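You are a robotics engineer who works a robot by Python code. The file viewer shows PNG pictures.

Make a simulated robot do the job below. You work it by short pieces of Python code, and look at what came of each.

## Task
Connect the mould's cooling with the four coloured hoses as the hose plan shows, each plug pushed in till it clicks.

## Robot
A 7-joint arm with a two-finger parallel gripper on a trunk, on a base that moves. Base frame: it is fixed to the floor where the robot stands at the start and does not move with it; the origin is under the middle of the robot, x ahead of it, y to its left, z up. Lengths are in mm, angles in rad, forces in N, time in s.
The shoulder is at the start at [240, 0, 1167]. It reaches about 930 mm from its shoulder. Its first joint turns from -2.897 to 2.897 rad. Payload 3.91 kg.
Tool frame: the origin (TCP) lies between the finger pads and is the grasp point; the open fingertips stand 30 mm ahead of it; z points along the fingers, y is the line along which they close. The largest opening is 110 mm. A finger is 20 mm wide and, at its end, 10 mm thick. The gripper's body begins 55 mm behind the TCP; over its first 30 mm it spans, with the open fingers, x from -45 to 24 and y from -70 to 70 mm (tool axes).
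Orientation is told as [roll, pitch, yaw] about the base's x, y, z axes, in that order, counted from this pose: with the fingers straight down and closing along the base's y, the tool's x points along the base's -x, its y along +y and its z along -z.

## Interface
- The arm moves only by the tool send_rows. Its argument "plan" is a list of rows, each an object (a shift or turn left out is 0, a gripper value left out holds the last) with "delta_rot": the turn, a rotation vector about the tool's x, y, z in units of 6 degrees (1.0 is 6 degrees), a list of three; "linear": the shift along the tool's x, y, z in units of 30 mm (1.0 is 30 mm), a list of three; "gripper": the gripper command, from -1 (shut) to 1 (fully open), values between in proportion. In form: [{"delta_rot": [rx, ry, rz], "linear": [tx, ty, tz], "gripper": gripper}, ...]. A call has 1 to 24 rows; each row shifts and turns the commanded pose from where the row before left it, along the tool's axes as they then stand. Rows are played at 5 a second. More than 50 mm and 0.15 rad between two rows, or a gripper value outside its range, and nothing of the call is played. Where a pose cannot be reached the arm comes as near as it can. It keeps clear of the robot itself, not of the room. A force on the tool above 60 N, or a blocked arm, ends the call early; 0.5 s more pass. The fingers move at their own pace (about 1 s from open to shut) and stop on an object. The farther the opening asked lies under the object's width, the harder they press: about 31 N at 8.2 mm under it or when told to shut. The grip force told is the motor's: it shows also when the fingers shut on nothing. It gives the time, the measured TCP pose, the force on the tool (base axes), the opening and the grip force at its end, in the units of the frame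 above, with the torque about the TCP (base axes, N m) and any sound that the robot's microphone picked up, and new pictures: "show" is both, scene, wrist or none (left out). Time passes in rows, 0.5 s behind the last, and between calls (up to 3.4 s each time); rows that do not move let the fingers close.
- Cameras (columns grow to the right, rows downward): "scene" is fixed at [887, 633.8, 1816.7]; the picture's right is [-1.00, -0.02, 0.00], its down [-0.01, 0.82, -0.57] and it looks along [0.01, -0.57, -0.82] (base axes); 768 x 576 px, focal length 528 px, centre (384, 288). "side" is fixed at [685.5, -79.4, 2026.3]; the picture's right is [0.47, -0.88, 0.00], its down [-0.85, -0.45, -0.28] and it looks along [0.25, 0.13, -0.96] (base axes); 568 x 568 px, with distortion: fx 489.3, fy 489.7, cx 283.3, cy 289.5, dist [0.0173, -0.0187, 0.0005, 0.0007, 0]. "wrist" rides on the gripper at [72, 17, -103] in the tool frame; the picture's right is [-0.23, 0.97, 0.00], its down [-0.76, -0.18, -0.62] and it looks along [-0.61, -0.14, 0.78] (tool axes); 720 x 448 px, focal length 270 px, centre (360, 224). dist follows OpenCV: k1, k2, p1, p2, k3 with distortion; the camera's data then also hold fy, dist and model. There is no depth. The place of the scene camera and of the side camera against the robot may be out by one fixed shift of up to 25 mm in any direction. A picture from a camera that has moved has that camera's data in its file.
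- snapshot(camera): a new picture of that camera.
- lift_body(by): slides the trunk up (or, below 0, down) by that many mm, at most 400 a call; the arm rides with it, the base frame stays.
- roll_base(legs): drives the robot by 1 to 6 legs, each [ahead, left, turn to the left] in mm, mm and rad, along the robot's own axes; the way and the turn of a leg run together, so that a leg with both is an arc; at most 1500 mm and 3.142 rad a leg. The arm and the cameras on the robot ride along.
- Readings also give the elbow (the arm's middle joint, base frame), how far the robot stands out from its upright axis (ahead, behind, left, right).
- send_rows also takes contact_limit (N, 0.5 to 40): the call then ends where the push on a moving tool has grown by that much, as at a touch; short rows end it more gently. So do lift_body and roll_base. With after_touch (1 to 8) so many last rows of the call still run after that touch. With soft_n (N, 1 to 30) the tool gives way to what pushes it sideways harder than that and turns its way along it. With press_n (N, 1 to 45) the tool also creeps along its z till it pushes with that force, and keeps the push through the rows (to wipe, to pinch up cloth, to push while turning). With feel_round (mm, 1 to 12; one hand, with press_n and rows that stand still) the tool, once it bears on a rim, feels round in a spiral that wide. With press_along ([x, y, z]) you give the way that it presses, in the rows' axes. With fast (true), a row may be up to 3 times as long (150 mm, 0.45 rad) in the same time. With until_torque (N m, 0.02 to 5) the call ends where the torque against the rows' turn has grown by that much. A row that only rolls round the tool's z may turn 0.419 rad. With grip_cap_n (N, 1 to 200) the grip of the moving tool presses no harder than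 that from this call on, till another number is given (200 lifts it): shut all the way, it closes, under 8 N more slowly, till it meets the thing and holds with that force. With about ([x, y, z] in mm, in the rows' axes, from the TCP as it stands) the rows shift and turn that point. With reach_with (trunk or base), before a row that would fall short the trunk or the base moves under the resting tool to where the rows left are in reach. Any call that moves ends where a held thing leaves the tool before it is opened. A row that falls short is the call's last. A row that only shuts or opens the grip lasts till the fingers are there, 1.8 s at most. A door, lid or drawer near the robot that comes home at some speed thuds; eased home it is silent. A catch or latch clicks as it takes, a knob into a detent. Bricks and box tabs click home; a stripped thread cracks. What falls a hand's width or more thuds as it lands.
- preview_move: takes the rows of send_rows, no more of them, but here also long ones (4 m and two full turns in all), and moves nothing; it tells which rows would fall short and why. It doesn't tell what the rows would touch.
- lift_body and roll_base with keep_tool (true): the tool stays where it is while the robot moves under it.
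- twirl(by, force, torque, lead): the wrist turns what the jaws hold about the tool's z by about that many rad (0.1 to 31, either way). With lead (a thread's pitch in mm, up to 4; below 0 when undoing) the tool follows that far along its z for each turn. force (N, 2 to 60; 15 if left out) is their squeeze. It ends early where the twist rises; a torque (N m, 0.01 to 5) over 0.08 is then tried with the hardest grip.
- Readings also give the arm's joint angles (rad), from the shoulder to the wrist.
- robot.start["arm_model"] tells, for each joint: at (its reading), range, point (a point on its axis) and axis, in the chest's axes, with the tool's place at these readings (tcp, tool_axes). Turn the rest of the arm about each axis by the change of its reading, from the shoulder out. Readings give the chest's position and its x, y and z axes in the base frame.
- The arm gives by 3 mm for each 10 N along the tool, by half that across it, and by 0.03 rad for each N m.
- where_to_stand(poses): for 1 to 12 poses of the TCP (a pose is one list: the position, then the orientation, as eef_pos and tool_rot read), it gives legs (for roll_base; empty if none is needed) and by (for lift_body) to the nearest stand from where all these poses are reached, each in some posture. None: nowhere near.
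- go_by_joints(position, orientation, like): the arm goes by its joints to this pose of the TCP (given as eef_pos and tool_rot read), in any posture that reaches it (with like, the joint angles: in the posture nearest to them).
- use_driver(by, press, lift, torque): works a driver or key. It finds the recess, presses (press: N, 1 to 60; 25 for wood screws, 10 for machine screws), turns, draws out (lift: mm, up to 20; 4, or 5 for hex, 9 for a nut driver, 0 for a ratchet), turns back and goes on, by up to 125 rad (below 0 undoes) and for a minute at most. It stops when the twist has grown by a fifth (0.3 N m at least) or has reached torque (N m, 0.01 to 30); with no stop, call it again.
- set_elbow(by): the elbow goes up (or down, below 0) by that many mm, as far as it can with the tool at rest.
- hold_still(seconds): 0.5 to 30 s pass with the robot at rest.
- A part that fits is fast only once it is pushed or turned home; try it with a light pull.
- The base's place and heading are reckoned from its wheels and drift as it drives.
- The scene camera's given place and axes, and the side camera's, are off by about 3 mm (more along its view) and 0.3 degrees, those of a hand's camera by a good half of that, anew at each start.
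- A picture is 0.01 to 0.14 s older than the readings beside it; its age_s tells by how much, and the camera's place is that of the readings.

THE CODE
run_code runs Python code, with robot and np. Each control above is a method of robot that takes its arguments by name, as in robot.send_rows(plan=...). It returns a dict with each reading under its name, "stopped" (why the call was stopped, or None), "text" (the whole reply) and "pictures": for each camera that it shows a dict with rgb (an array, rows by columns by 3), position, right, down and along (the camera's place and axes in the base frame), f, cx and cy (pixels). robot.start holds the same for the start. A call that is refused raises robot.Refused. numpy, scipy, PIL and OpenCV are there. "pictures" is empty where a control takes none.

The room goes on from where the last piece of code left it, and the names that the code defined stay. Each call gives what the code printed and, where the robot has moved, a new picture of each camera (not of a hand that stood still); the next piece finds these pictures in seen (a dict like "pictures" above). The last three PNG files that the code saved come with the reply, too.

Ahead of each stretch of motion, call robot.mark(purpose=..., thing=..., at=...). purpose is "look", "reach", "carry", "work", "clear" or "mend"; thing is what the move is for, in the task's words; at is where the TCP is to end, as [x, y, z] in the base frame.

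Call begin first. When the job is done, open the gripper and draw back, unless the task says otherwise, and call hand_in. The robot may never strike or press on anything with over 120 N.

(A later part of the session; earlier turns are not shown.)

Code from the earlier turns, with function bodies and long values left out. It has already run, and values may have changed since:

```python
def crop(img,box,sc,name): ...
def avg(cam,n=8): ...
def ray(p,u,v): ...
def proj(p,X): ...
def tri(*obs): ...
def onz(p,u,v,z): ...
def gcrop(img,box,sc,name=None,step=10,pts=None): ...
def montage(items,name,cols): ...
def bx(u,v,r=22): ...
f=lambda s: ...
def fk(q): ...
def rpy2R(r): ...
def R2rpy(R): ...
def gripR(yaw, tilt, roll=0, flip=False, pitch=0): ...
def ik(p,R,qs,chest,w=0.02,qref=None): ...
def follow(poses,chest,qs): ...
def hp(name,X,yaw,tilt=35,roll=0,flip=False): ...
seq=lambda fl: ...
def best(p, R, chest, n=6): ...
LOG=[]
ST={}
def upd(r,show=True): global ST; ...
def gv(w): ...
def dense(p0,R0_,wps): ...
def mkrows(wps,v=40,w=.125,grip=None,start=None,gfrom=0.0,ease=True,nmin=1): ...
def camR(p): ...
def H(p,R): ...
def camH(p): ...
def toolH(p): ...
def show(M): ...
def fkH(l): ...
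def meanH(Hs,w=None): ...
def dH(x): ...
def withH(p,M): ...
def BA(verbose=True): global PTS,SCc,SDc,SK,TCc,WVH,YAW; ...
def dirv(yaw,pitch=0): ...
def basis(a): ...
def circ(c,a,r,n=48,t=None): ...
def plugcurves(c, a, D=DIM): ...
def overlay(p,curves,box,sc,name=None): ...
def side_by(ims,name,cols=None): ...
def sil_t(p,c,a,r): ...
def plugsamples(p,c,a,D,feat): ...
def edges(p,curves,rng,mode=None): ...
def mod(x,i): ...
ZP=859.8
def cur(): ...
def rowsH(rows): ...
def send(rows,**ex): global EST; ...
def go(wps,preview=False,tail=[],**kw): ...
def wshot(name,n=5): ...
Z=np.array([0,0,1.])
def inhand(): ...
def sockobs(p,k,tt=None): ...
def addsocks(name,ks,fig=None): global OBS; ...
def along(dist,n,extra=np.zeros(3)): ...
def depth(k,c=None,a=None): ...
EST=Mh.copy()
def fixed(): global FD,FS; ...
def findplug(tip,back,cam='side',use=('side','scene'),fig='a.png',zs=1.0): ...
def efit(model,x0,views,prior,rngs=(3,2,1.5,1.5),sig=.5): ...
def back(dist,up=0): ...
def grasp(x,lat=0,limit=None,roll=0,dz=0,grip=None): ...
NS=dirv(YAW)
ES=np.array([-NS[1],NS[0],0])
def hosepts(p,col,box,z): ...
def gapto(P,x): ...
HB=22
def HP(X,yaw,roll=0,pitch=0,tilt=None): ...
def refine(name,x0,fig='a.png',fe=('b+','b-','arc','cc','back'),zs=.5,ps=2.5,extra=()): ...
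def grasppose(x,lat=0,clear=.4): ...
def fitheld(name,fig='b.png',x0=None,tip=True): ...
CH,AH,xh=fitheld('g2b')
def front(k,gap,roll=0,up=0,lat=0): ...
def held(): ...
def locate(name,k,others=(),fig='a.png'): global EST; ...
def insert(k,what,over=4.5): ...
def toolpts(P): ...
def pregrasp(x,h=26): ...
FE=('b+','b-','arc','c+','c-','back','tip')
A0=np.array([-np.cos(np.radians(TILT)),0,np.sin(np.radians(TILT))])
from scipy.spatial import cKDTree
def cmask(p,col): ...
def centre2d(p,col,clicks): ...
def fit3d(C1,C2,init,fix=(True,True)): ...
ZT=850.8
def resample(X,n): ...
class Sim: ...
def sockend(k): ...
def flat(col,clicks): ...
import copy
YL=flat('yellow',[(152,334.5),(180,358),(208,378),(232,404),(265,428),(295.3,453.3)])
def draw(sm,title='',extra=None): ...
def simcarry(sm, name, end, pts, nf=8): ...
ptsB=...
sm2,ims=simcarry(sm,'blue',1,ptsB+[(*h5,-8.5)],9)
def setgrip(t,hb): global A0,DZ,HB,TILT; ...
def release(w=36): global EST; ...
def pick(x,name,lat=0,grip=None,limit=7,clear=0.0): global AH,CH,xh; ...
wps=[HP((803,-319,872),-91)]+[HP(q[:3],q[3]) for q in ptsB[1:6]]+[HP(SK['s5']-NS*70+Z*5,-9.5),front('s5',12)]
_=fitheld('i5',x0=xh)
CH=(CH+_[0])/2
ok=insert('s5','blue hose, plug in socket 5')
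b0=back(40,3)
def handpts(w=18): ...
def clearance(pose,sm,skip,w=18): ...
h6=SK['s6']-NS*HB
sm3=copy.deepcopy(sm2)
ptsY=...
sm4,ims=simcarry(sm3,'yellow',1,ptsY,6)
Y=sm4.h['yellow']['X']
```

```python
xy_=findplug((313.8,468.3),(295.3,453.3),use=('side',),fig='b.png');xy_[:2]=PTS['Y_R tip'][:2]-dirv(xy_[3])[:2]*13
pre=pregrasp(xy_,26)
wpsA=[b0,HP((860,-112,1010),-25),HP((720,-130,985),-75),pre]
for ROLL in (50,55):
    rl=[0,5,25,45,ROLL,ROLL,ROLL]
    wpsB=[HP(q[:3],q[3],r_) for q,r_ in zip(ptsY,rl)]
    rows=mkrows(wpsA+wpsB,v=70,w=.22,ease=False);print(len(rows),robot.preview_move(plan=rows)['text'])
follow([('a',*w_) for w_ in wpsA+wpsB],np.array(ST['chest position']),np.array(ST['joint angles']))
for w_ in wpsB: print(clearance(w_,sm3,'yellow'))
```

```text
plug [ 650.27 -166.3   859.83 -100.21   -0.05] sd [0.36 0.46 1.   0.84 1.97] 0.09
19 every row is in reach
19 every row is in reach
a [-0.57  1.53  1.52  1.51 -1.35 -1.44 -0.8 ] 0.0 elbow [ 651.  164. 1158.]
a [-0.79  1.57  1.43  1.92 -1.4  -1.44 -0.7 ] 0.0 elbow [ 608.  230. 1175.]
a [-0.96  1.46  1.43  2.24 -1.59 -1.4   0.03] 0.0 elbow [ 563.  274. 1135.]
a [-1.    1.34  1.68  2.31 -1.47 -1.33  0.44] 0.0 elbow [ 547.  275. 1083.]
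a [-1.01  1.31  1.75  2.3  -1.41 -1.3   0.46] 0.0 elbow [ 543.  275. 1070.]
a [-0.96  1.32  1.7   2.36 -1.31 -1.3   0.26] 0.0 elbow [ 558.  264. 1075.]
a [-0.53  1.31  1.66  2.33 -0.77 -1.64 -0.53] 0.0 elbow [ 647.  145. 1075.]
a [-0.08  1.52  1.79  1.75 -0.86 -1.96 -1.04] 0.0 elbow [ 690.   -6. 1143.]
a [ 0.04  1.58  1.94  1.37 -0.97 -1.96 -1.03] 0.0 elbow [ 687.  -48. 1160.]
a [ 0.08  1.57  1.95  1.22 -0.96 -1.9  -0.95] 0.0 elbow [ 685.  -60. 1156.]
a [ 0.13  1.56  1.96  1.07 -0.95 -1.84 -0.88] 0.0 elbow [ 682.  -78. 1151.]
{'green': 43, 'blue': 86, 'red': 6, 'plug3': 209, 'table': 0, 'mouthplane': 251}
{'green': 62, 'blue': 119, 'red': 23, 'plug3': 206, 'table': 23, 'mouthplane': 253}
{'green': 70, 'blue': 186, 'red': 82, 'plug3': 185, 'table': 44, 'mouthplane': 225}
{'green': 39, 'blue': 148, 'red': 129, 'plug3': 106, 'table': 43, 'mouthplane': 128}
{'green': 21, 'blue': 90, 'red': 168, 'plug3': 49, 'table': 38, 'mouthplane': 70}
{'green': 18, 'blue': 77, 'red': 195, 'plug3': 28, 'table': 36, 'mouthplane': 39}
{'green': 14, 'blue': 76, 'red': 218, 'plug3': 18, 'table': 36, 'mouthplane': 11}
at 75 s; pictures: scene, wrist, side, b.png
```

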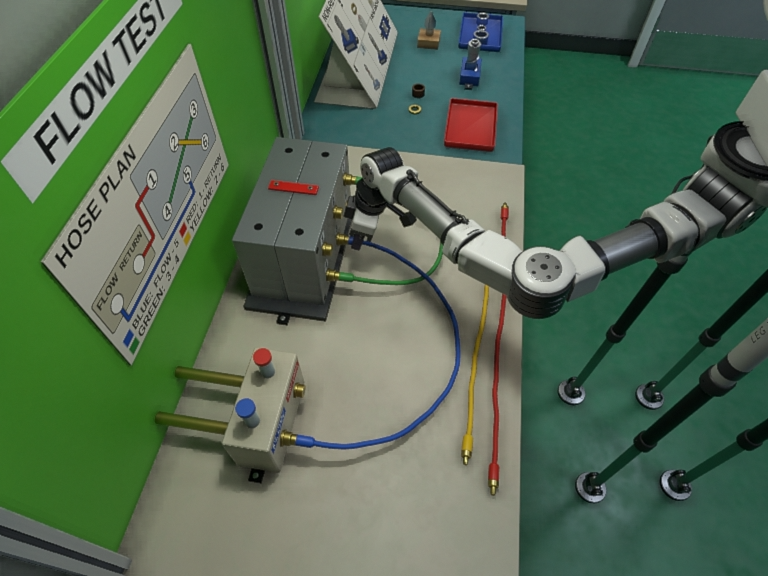

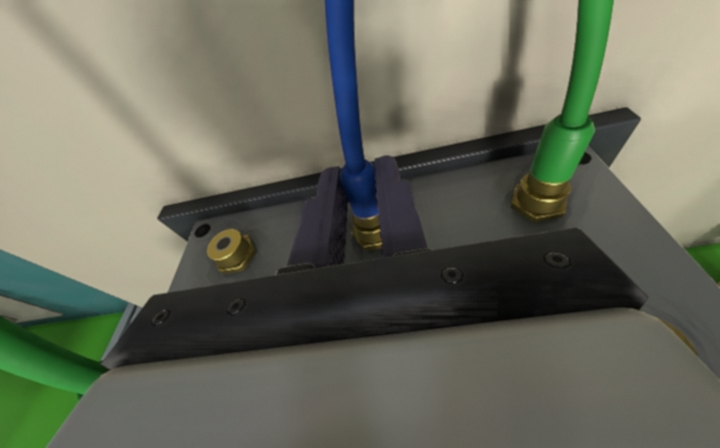

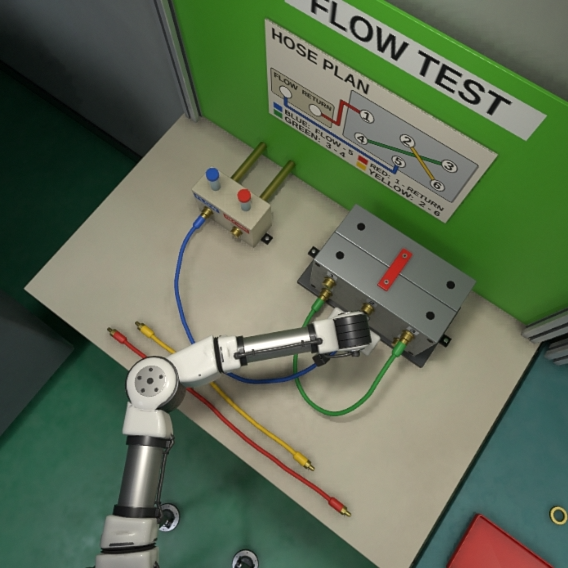

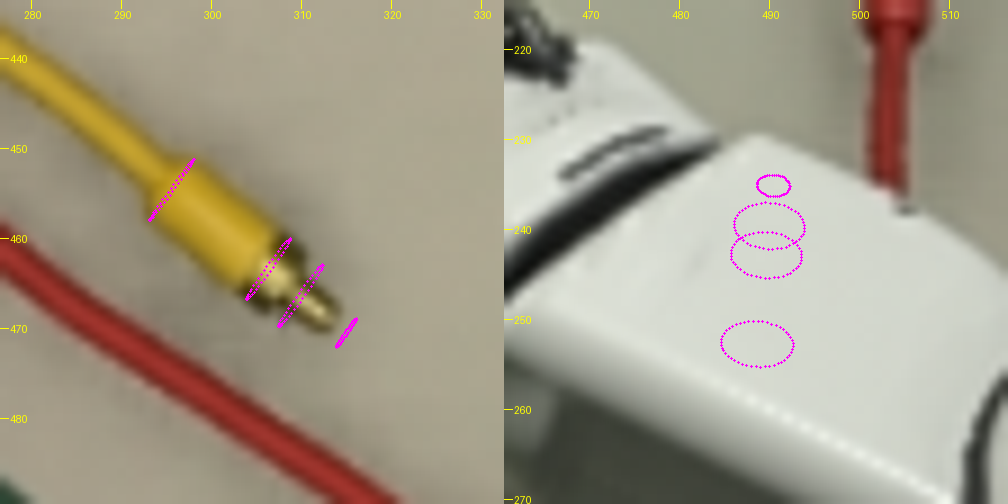

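```python
def release(w=34):
    global EST
    r=send([{'gripper':gv(w)}]);EST[2,3]-=2.5*(abs(r['eef_pos'][2]-LOG[-2]['eef_pos'][2])>3.5);return r
robot.mark(purpose='clear',thing='blue hose, plug in socket 5',at=[float(v) for v in b0[0]])
release(34)
robot.mark(purpose='reach',thing='yellow hose, right plug',at=[float(v) for v in grasppose([*xy_[:4],0])[0]])
wpsA[0]=back(40,0)
go(wpsA,v=42,w=.13,grip=26,gfrom=.4)
p=wshot('py1')
xy2=refine('py1',xy_,fe=('b+','b-','c+','c-','back','tip','arc'),ps=1)
gapto(hosepts(p,'red',(200,0,360,240),ZP-4),xy2)
```

```text
t: 76.4 | eef_pos: [950.9, -114.3, 938.3] | tool_rot: [0.001, -0.247, -0.148] | ft_force: [-0.4, 0.8, -0.8] | mean force: [-0.21, -0.09, -0.42] | torque: [0.0, 0.03, 0.02] | width: 33.8 | grip_force: 0.0 | joint angles: [-0.545, 1.484, 1.56, 1.456, -1.312, -1.395, -0.777] | elbow: [650.2, 154.8, 1138.3] | joints allow a turn about the tool's z of: [3.665, -2.269] | chest position: [227.7, 0.6, 1170.6]
   est [ 950.72 -114.1   938.06    0.01  -14.15   -8.54] meas-pred [-1.03  0.41  5.47]
t: 80.8 | eef_pos: [657.6, -134.2, 904.7] | tool_rot: [-0.004, -0.352, -1.748] | ft_force: [0.6, 0.2, 0.6] | torque: [0.01, 0.02, 0.01] | width: 25.4 | grip_force: 0.1 | joint angles: [-1.002, 1.33, 1.684, 2.307, -1.471, -1.332, 0.452] | elbow: [546.9, 276.5, 1076.3] | joints allow a turn about the tool's z of: [2.443, -3.491] | chest position: [228.4, -0.4, 1168.1]
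   est [ 658.41 -134.03  905.22   -0.23  -20.21 -100.13] meas-pred [ 0.07 -1.02 -3.42]
refined [ 651.54 -161.95  859.45 -100.86   -1.36    0.      0.      0.  ] sd [0.23 0.53 0.42 0.39 0.45] 0.13
-65 [-41.97 -37.04 -32.23]
-55 [-41.73 -37.19 -32.28]
-45 [-41.76 -36.86 -32.09]
-35 [-40.89 -36.08 -31.27]
-25 [-40.24 -35.23 -30.77]
-15 [-38.92 -33.66 -29.2 ]
-5 [-37.75 -33.98 -29.03]
5 [-36.52 -35.49 -33.8 ]
at 81 s; pictures: scene, wrist, side, a.png
```

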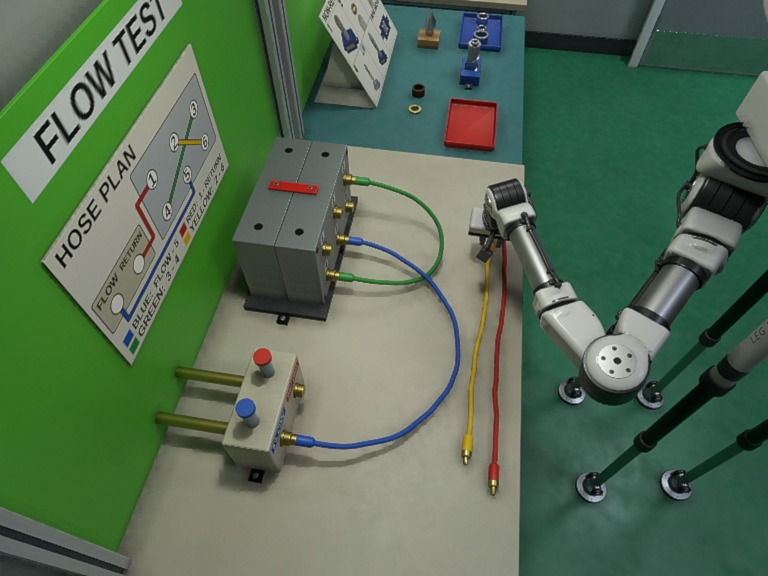

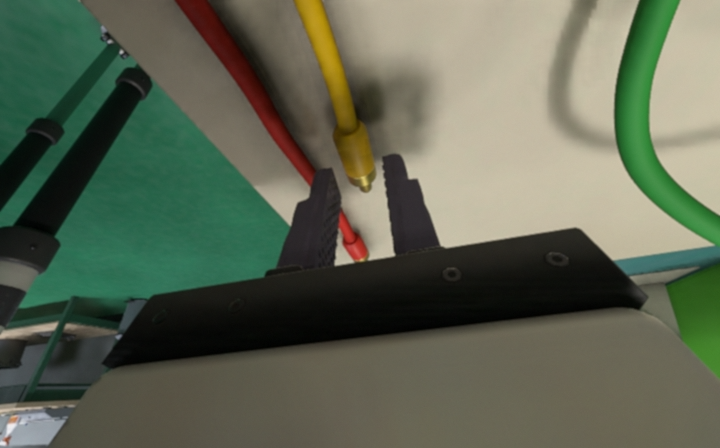

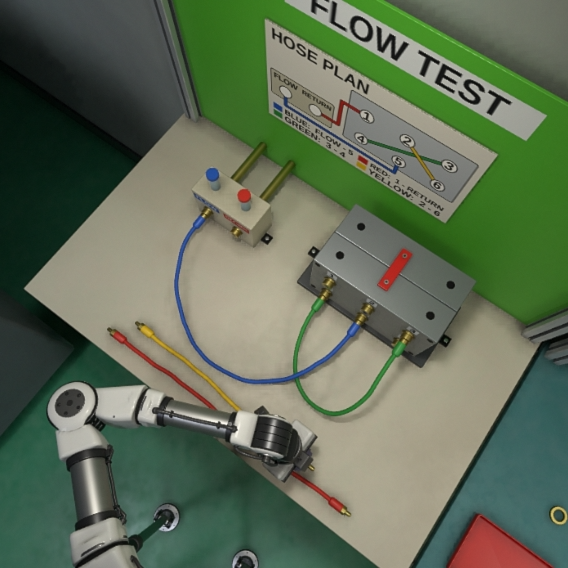

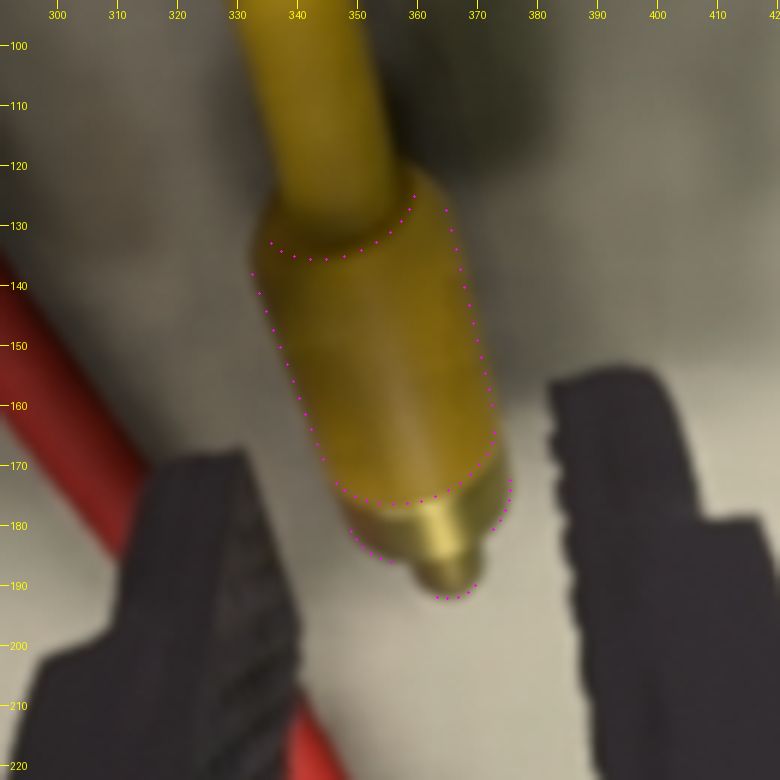

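```python
xy2[4]=0
print(pick(xy2,'gy1'))
```

```text
t: 82.4 | eef_pos: [657.0, -130.6, 883.1] | tool_rot: [0.003, -0.353, -1.759] | ft_force: [0.1, 0.3, 0.0] | torque: [0.0, -0.02, -0.01] | width: 25.4 | grip_force: 0.1 | joint angles: [-1.014, 1.312, 1.751, 2.299, -1.415, -1.295, 0.476] | elbow: [540.5, 273.9, 1070.6] | joints allow a turn about the tool's z of: [2.443, -3.665] | chest position: [227.8, -0.0, 1170.3]
   est [ 656.64 -131.76  882.93    0.14  -20.14 -100.85] meas-pred [-0.88  0.85  1.03]
t: 82.9 | eef_pos: [657.0, -130.6, 883.0] | tool_rot: [0.003, -0.353, -1.759] | ft_force: [0.4, -0.1, 0.2] | mean force: [-0.35, 0.34, -0.17] | torque: [-0.01, 0.01, -0.02] | width: 17.7 | grip_force: 30.8 | joint angles: [-1.014, 1.312, 1.751, 2.299, -1.415, -1.295, 0.476] | elbow: [540.5, 273.9, 1070.6] | joints allow a turn about the tool's z of: [2.443, -3.665] | chest position: [227.9, -0.1, 1170.3]
   est [ 656.47 -131.59  883.12    0.19  -20.19 -100.84] meas-pred [-0.26  0.25  0.28]
held: fwd,y,up,pitchdown,yaw [ 0.03  0.06 -0.62  1.69 -0.05] sd [0.62 0.18 0.49 0.36 0.36] 0.14
True
at 83 s; pictures: scene, wrist, side, b.png
```

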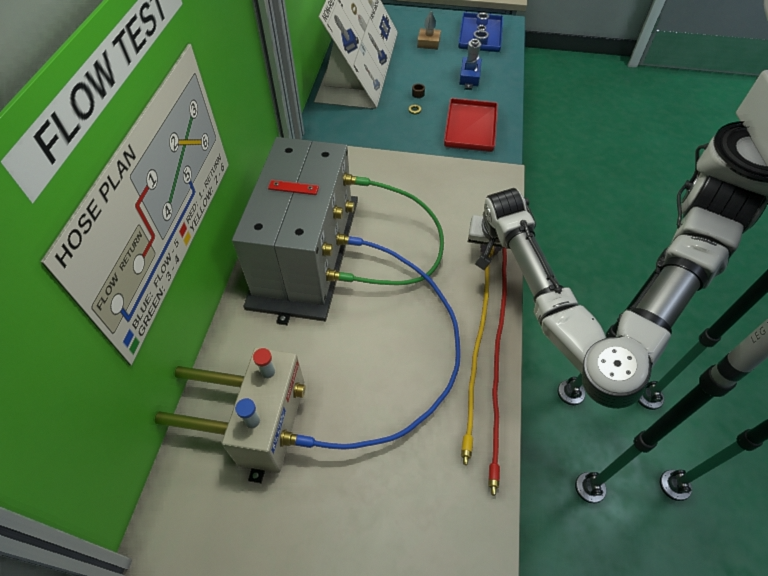

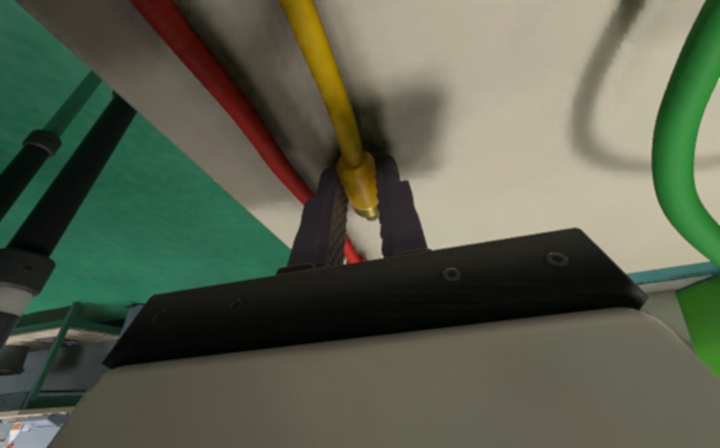

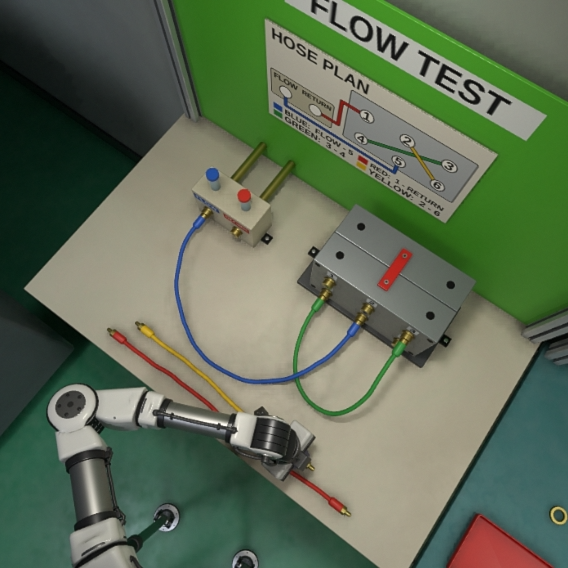

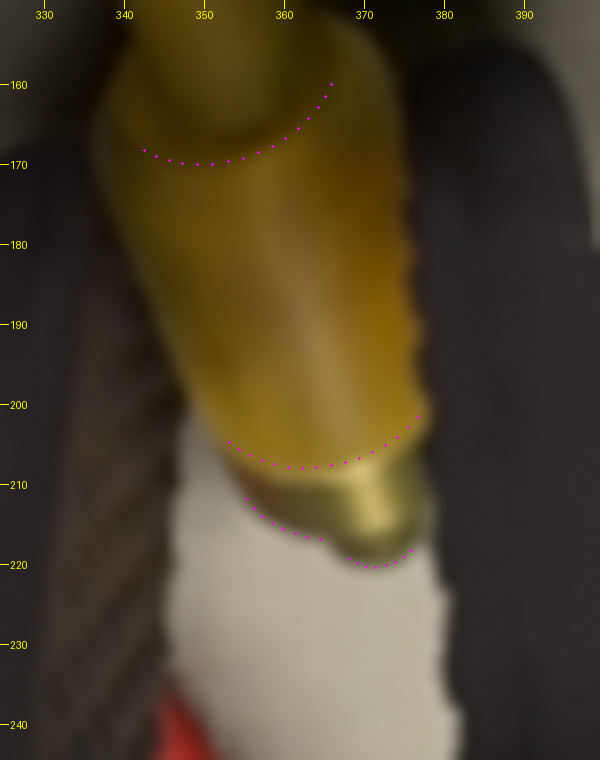

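```python
AH=A0.copy();ROLL=52
robot.mark(purpose='carry',thing='yellow hose, right plug to socket 6',at=[float(v) for v in front('s6',-13,ROLL)[0]])
wps=[HP((657,-155,882),-97),HP((715,-238,912),-68,8),HP((820,-255,915),-27,33),HP(h6-NS*58-ES*8+Z*2,-10.5,49),front('s6',13,ROLL)]
pp,rr=dense(*cur(),wps)
print([min(clearance((pp[i],rr[i].as_matrix()),sm3,'yellow')[k] for i in range(100,600,25)) for k in ('green','plug3','table')])
go(wps,preview=True,v=28,w=.1)
r=go(wps,v=28,w=.1)
p=wshot('i6')
e=locate('i6','s6',());_=fitheld('i6',x0=xh)
```

```text
[16, 43, 40]
22 rows every row is in reach
t: 87.8 | eef_pos: [911.2, -228.1, 924.7] | tool_rot: [0.943, -0.213, -0.43] | ft_force: [0.1, 0.0, -0.3] | torque: [-0.01, -0.02, -0.01] | width: 17.7 | grip_force: 31.3 | joint angles: [0.094, 1.656, 2.059, 1.239, -1.114, -1.799, -1.012] | elbow: [684.8, -64.4, 1184.5] | joints allow a turn about the tool's z of: [4.014, -2.094] | chest position: [228.3, -0.5, 1168.5]
   est [ 911.43 -228.73  924.67   53.91  -12.19  -24.61] meas-pred [ 0.27  0.22 -0.62]
locate [-0.13 -0.35 -0.12  0.01 -0.01  0.01] sd [0.52 0.2  0.62] 0.08
   tip depth,lat,up [-12.71  -0.19  -0.48] F [ 0.1   0.01 -0.3 ]
held: fwd,y,up,pitchdown,yaw [ 0.08  0.21 -1.12  1.42 -0.19] sd [0.63 0.2  0.5  0.56 0.39] 0.11
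at 88 s; pictures: scene, wrist, side, a.png, b.png
```

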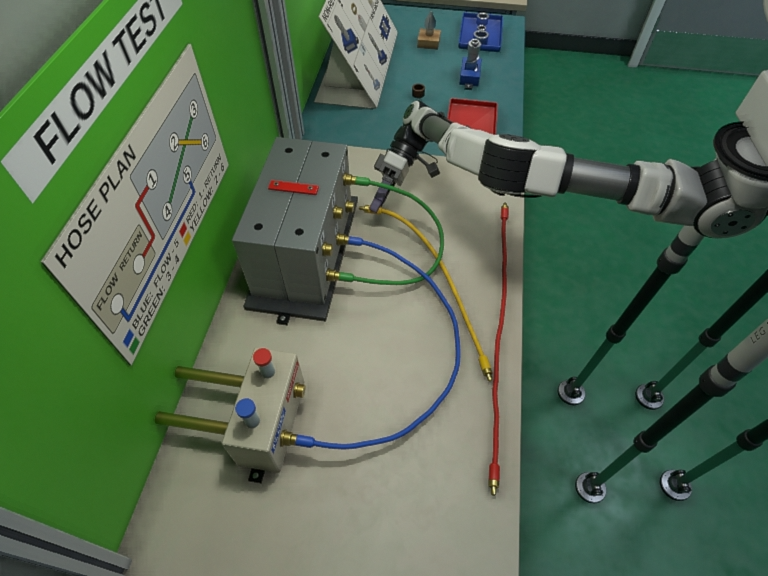

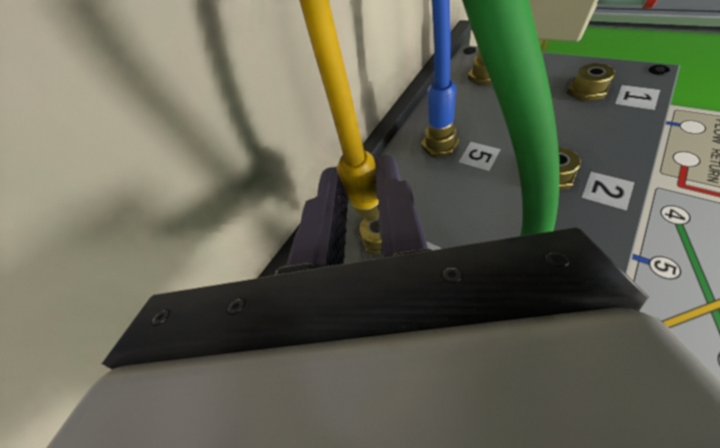

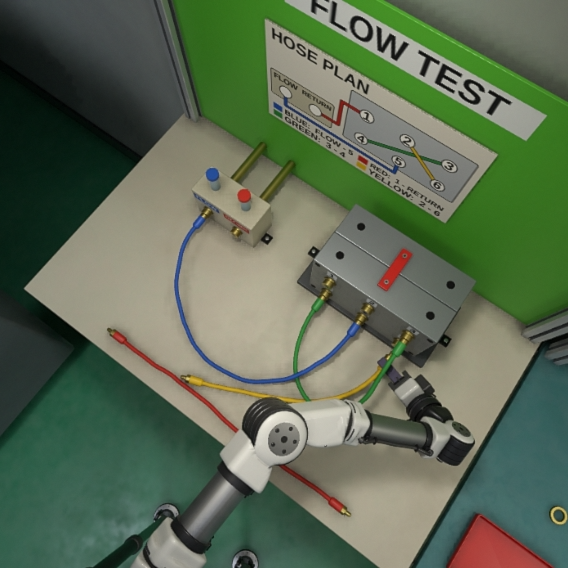

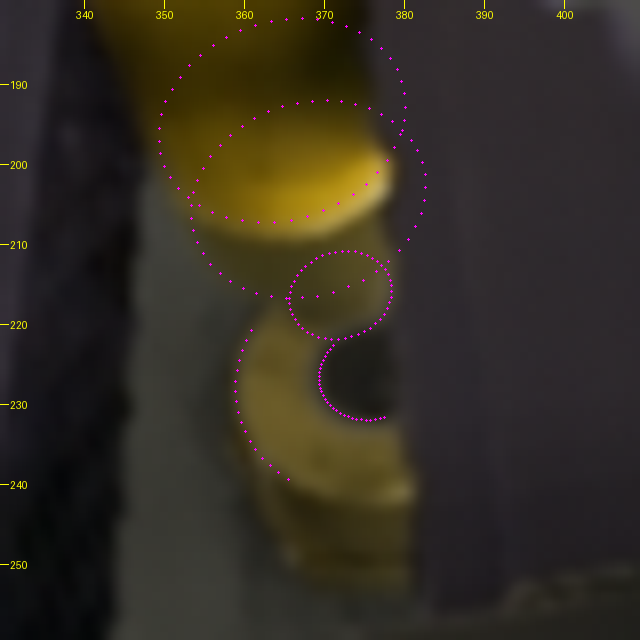

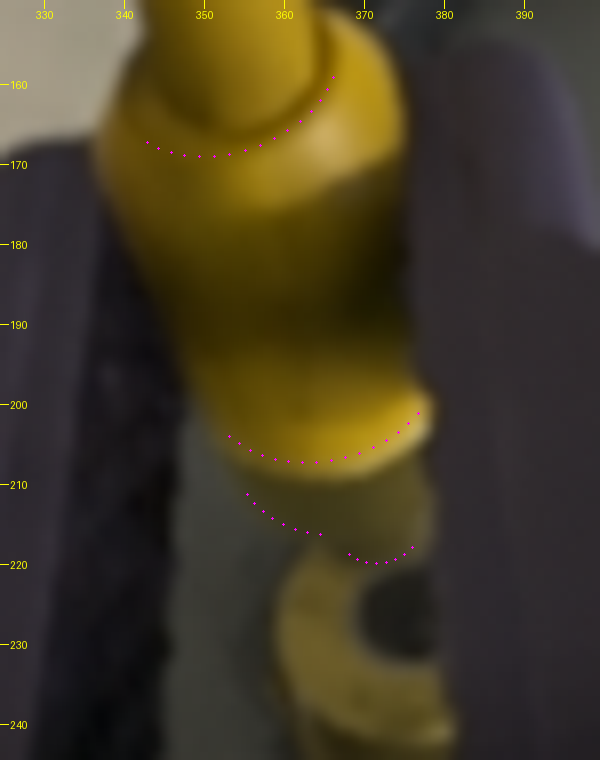

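```python
ok=insert('s6','yellow hose, plug in socket 6');print(ok)
```

```text
tip depth,lat,up [-12.71  -0.19  -0.48] F [ 0.1   0.01 -0.3 ]
t: 89.1 | eef_pos: [928.3, -232.2, 924.2] | tool_rot: [0.941, -0.21, -0.423] | ft_force: [-5.3, 2.2, -0.6] | torque: [0.04, 0.02, 0.14] | width: 17.7 | grip_force: 31.7 | joint angles: [0.122, 1.639, 2.059, 1.145, -1.103, -1.777, -0.956] | elbow: [682.3, -74.8, 1178.4] | joints allow a turn about the tool's z of: [4.014, -2.269] | chest position: [227.8, -0.4, 1168.7]
   est [ 928.48 -231.74  925.09   53.93  -12.06  -24.4 ] meas-pred [-2.27 -0.13  0.2 ]
   tip depth,lat,up [ 4.41 -0.12  0.06] F [-5.57  1.39 -0.6 ]
t: 90.5 | eef_pos: [938.6, -232.9, 924.7] | tool_rot: [0.941, -0.202, -0.416] | ft_force: [-12.5, 5.0, -0.3] | torque: [0.08, 0.15, 0.32] | width: 17.7 | grip_force: 31.6 | joint angles: [0.145, 1.625, 2.058, 1.073, -1.1, -1.766, -0.918] | elbow: [679.1, -86.4, 1171.2] | joints allow a turn about the tool's z of: [3.84, -2.269] | chest position: [228.5, 0.9, 1168.3] | heard: snap
   est [ 939.45 -232.68  924.85   53.93  -11.78  -24.01] meas-pred [-2.09  1.37 -0.37]
   tip depth,lat,up [15.2   0.89 -0.37] F [-13.1   3.1  -0.3]
t: 91.5 | eef_pos: [937.4, -233.2, 924.5] | tool_rot: [0.941, -0.214, -0.433] | ft_force: [8.7, -1.3, -2.9] | mean force: [8.05, -0.08, -3.3] | torque: [-0.04, -0.01, -0.09] | width: 17.7 | grip_force: 30.8 | joint angles: [0.126, 1.632, 2.054, 1.115, -1.086, -1.761, -0.934] | elbow: [682.3, -78.1, 1170.7] | joints allow a turn about the tool's z of: [4.014, -2.269] | chest position: [228.2, -0.5, 1168.7]
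   est [ 937.29 -232.22  924.77   53.91  -12.29  -24.8 ] meas-pred [ 5.76 -0.72 -0.07]
   tip depth,lat,up [13.39  0.37 -0.12] F [ 7.97  1.11 -3.3 ]
True
at 92 s; pictures: scene, wrist, side
```

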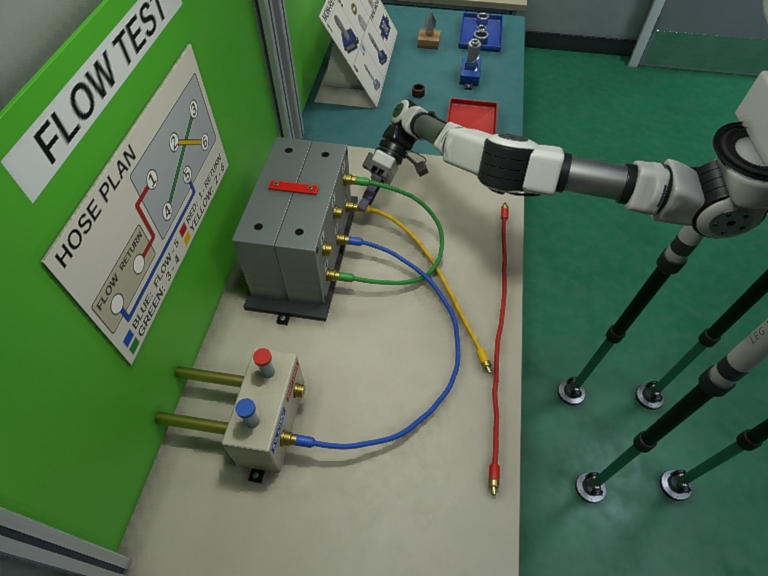

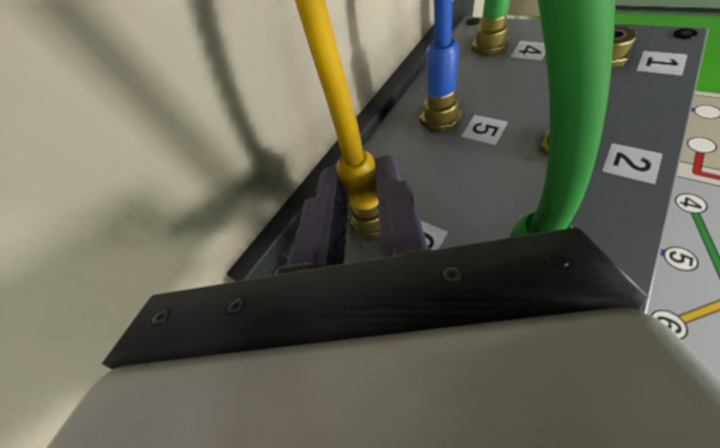

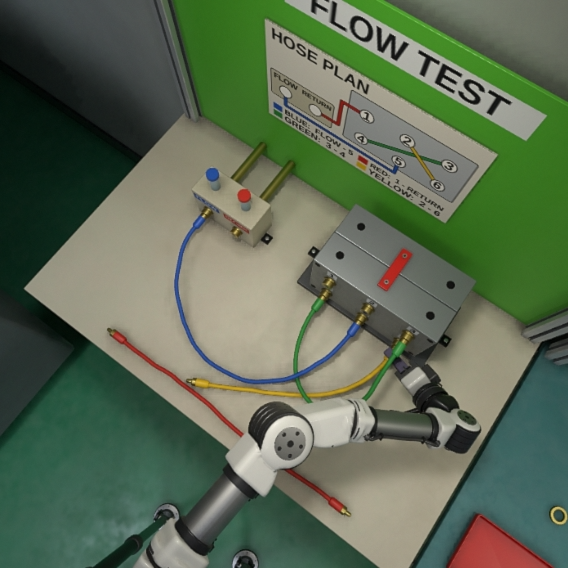

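```python
fixed()
xl=findplug((186,381),(207,384),fig='b.png')
gapto(hosepts(FD,'red',(150,350,240,440),ZP-4),xl)
C1=centre2d(FS,'yellow',[(372,209),(395,218),(420,243),(445,283),(465,322),(481,351)])
C2=centre2d(FD,'yellow',[(384,368),(365,386),(335,396),(290,397),(245,391),(208,384)])
YC=fit3d(C1,C2,[SK['s6']-NS*41,(865,-195,900),(805,-145,880),(765,-80,862),(730,-10,856),(705,60,856),xl[:3]-dirv(xl[3])*40])
sm5=copy.deepcopy(sm3);sm5.add('yellow',YC,437,[sockend('s6'),None]);sm5.step();sm5.step()
hL=xl[:3]-dirv(xl[3])*HB;h2=SK['s2']-NS*HB
ptsY2=[(*hL,xl[3]),(hL[0]-2,hL[1]-12,885,xl[3]-6),(680,85,925,80),(730,35,985,48),(820,-40,1010,16),(*(h2-NS*58+ES*8+Z*4),-4),(*(h2-NS*28),-8.5),(*h2,-8.5)]
sm6,ims=simcarry(sm5,'yellow',1,ptsY2,9);side_by(ims,'a.png',3)
print(sm6.h['yellow']['X'][::2]-[0,0,ZT])
pre=pregrasp(xl,26)
b0=back(40,0)
wpsA=[b0,HP((860,-270,1010),5,25),HP((750,-60,1020),55,0),HP((690,100,950),100),pre]
wpsB=[HP(q[:3],q[3]) for q in ptsY2]
rows=mkrows(wpsA+wpsB,v=80,w=.27,ease=False);print(len(rows),robot.preview_move(plan=rows)['text'])
follow([('a',*w_) for w_ in wpsA+wpsB[:3]],np.array(ST['chest position']),np.array(ST['joint angles']))
```

```text
plug [687.72 164.73 859.34 106.9    0.93] sd [0.3  0.4  0.67 0.76 1.62] 0.22
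-65 [44.68 50.5  56.41]
-55 [39.65 44.62 50.7 ]
-45 [32.71 38.47 43.78]
-35 [29.15 34.28 39.39]
-25 [24.69 29.87 34.55]
-15 [19.83 25.2  29.68]
-5 [14.77 19.88 24.36]
5 [11.57 15.83 20.86]
rms 0.2511076604594899 len 435.61062576959256
[[ 951.63 -215.99   59.72]
 [ 908.39 -210.87   57.28]
 [ 865.58 -207.46   49.24]
 [ 823.33 -198.45   43.42]
 [ 785.58 -177.67   47.32]
 [ 764.09 -145.27   65.45]
 [ 770.14 -112.93   92.85]
 [ 799.7   -94.09  117.89]
 [ 839.89  -91.1   134.04]
 [ 882.19  -98.44  141.82]
 [ 924.45 -109.27  144.36]
 [ 967.4  -117.25  144.62]]
19 every row is in reach
a [ 0.17  1.66  2.03  1.13 -1.11 -1.82 -0.94] 0.0 elbow [ 678.  -92. 1185.]
a [-0.04  1.75  1.69  1.43 -1.35 -1.86 -1.34] 0.0 elbow [ 684.  -22. 1229.]
a [-0.77  1.68  1.44  2.16 -1.48 -1.87 -2.31] 0.0 elbow [ 609.  224. 1211.]
a [-1.18  1.57  1.58  2.24 -1.45 -1.89 -2.79] 0.0 elbow [ 497.  320. 1169.]
a [-1.26  1.51  1.73  2.16 -1.3  -1.8  -2.77] 0.0 elbow [ 470.  331. 1140.]
a [-1.26  1.48  1.79  2.15 -1.25 -1.77 -2.77] 0.0 elbow [ 471.  329. 1127.]
a [-1.25  1.51  1.74  2.2  -1.28 -1.79 -2.72] 0.0 elbow [ 475.  329. 1142.]
a [-1.2   1.58  1.66  2.36 -1.31 -1.79 -2.54] 0.0 elbow [ 490.  323. 1167.]
at 92 s; pictures: scene, wrist, side, b.png, a.png
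```

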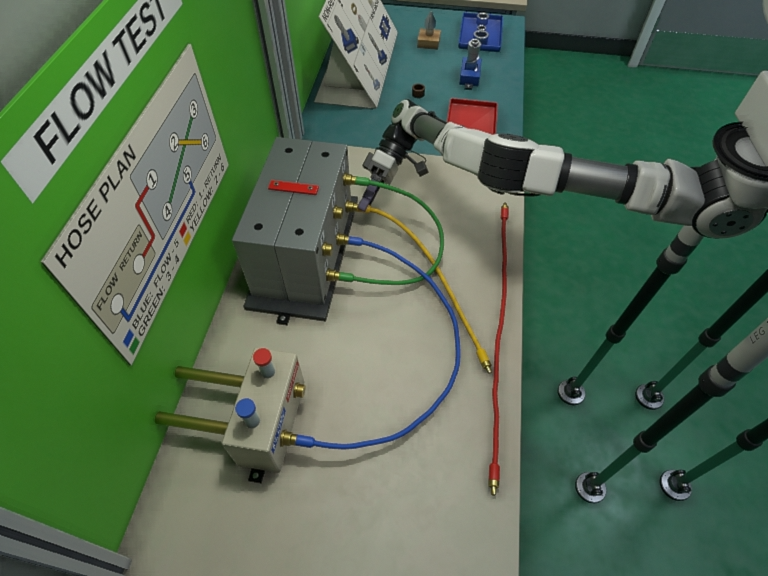

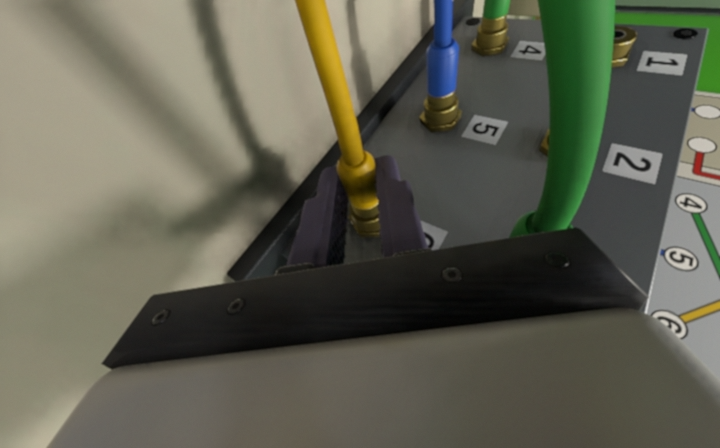

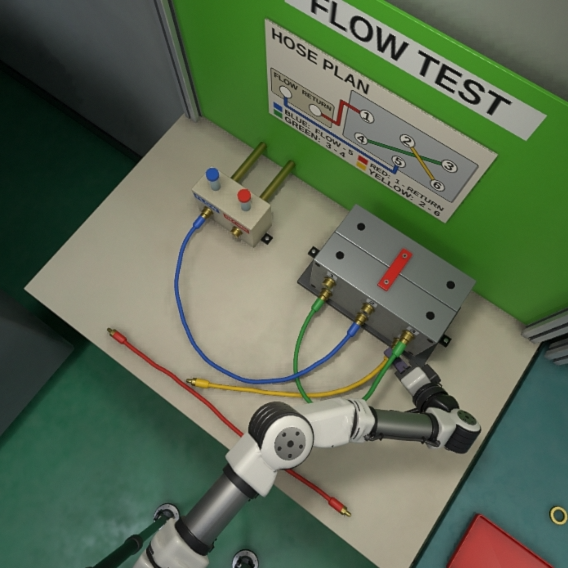

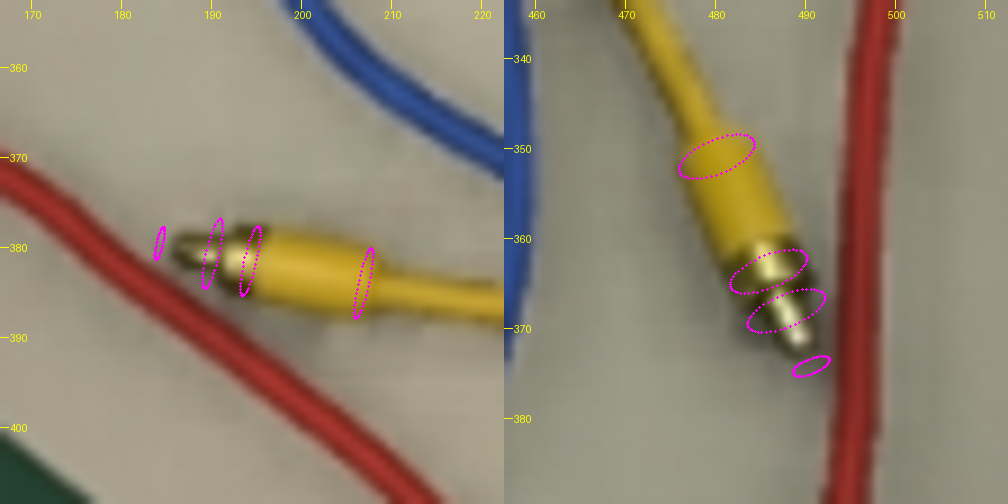

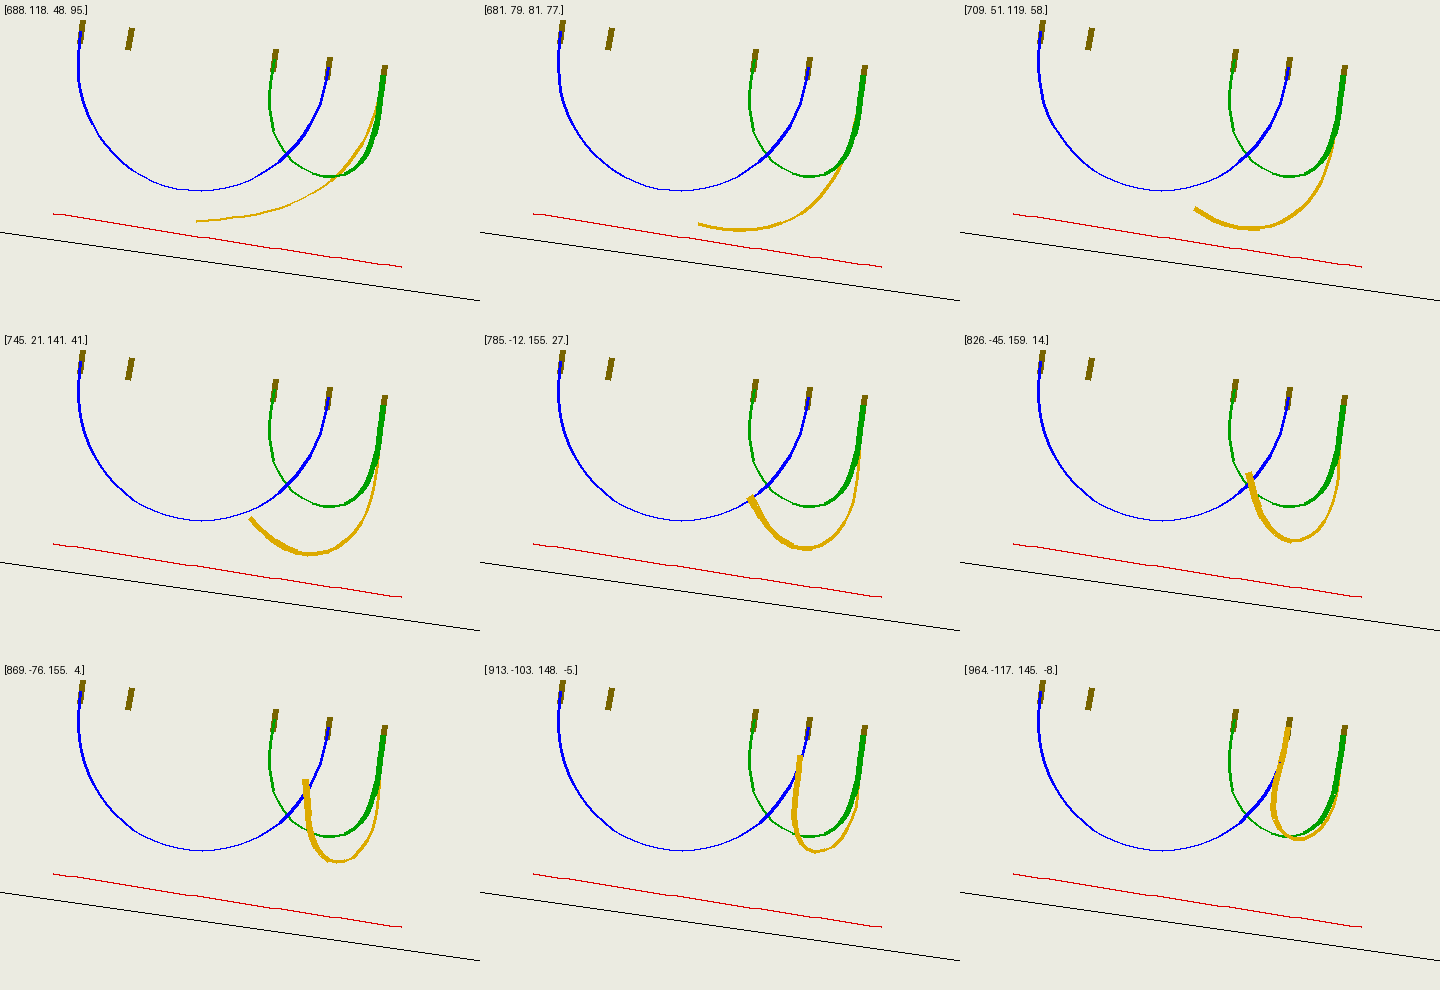

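```python
xl[:3]-=dirv(xl[3])*4
setgrip(15,26)
pre=pregrasp(xl,26)
wpsA=[back(42,0),HP((872,-268,990),2,30),HP((765,-90,1020),50,3),HP((697,95,955),98),pre]
pp,rr=dense(*cur(),wpsA)
cl=[clearance((pp[i],rr[i].as_matrix()),sm5,'yellow',34) for i in range(0,600,15)]
print({k:min(c[k] for c in cl) for k in ('green','blue','plug3','table')})
go(wpsA,preview=True,v=42,w=.13)
robot.mark(purpose='clear',thing='yellow hose, plug in socket 6',at=[float(v) for v in wpsA[0][0]])
release(34)
robot.mark(purpose='reach',thing='yellow hose, left plug',at=[float(v) for v in grasppose([*xl[:4],0])[0]])
wpsA[0]=back(42,0)
go(wpsA,v=42,w=.13,grip=27,gfrom=.4)
p=wshot('py2')
xl2=refine('py2',xl,fe=FE,ps=1)
gapto(hosepts(p,'red',(370,0,600,240),ZP-4),xl2)
```

```text
{'green': 11, 'blue': 40, 'plug3': 16, 'table': 32}
23 rows every row is in reach
t: 93.9 | eef_pos: [936.1, -232.5, 928.2] | tool_rot: [0.941, -0.213, -0.423] | ft_force: [-0.9, -0.5, 0.0] | mean force: [-0.21, 0.02, -0.22] | torque: [0.03, 0.0, -0.02] | width: 33.3 | grip_force: 0.0 | joint angles: [0.127, 1.634, 2.049, 1.11, -1.089, -1.768, -0.93] | elbow: [680.6, -76.0, 1175.6] | joints allow a turn about the tool's z of: [4.014, -2.269] | chest position: [228.2, -0.6, 1168.8]
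   est [ 936.5  -232.56  928.52   53.87  -12.24  -24.35] meas-pred [-0.8  -0.34  3.75]
t: 99.7 | eef_pos: [695.7, 129.6, 908.2] | tool_rot: [0.001, -0.266, 1.86] | ft_force: [-0.3, -0.9, 0.7] | torque: [0.01, -0.02, -0.01] | width: 26.5 | grip_force: 0.0 | joint angles: [-1.243, 1.744, 1.85, 2.175, -1.463, -1.492, -2.791] | elbow: [472.7, 326.5, 1222.4] | joints allow a turn about the tool's z of: [5.76, -0.175] | chest position: [229.4, -0.3, 1170.6]
   est [697.04 129.85 908.34   0.03 -15.15 106.71] meas-pred [-1.72 -0.64 -0.45]
refined [690.23 160.7  859.73 106.16  -0.56   0.     0.     0.  ] sd [0.19 0.52 0.45 0.47 0.51] 0.21
-65 [45.3  52.99 60.61]
-55 [39.44 46.71 53.34]
-45 [34.64 41.14 47.73]
-35 [29.56 36.49 42.94]
-25 [25.71 31.9  38.3 ]
-15 [23.95 29.55 33.78]
5 [11.28 12.34 13.3 ]
at 100 s; pictures: scene, wrist, side, a.png
```

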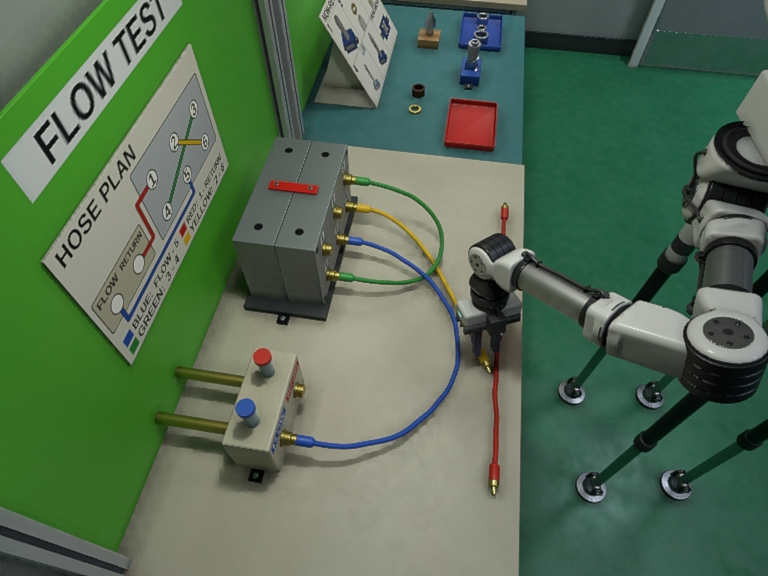

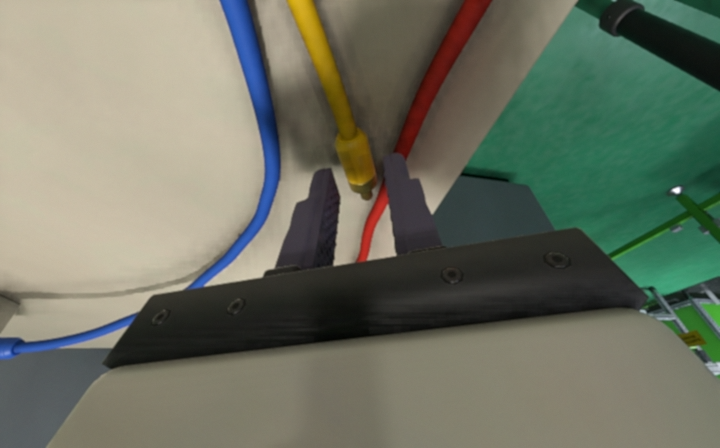

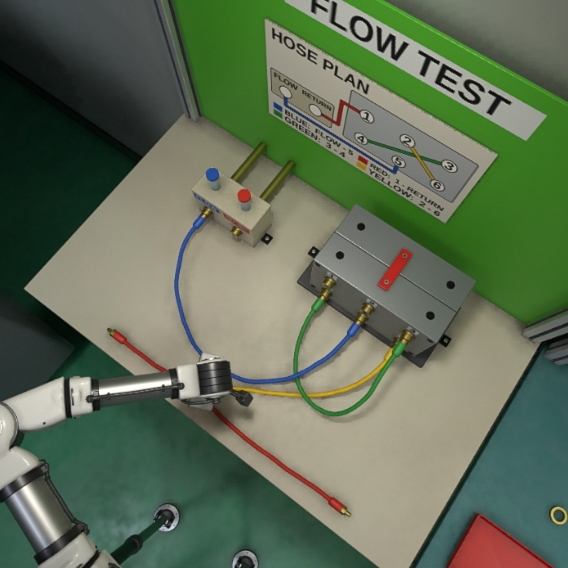

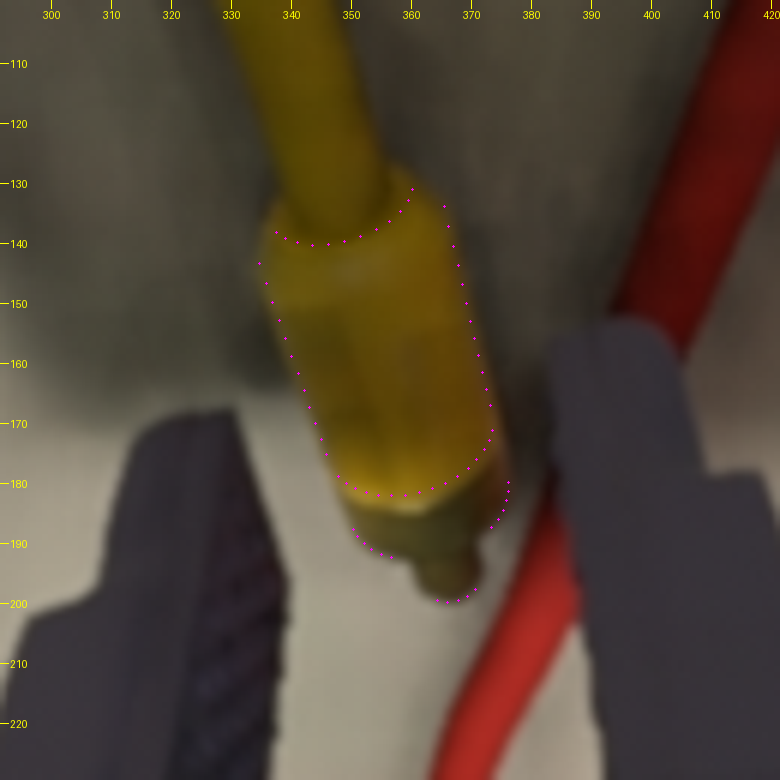

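```python
xl2[4]=0
print(pick(xl2,'gy2',lat=-.3,grip=22.5,clear=-.3))
```

```text
t: 101.5 | eef_pos: [699.6, 130.8, 882.0] | tool_rot: [0.002, -0.267, 1.852] | ft_force: [-0.5, -0.1, -0.2] | torque: [0.0, 0.02, 0.05] | width: 22.3 | grip_force: 0.1 | joint angles: [-1.22, 1.719, 1.904, 2.154, -1.419, -1.461, -2.793] | elbow: [482.9, 322.7, 1212.8] | joints allow a turn about the tool's z of: [5.76, -0.175] | chest position: [228.2, 0.1, 1166.8]
   est [698.91 130.05 882.37   0.09 -15.17 106.11] meas-pred [-0.77  0.01  0.65]
t: 102.0 | eef_pos: [699.6, 130.8, 881.9] | tool_rot: [0.004, -0.267, 1.852] | ft_force: [0.3, -0.3, -0.4] | mean force: [0.0, 0.14, 0.07] | torque: [0.02, -0.03, 0.01] | width: 17.5 | grip_force: 31.2 | joint angles: [-1.22, 1.719, 1.906, 2.154, -1.419, -1.461, -2.793] | elbow: [482.9, 322.7, 1212.8] | joints allow a turn about the tool's z of: [5.76, -0.175] | chest position: [228.3, 0.1, 1166.8]
   est [698.63 130.12 882.34   0.17 -15.25 106.09] meas-pred [-0.42  0.11 -0.05]
held: fwd,y,up,pitchdown,yaw [ 0.21 -0.06  0.11  1.71 -0.02] sd [0.61 0.2  0.56 0.4  0.36] 0.16
True
at 102 s; pictures: scene, wrist, side, b.png
```

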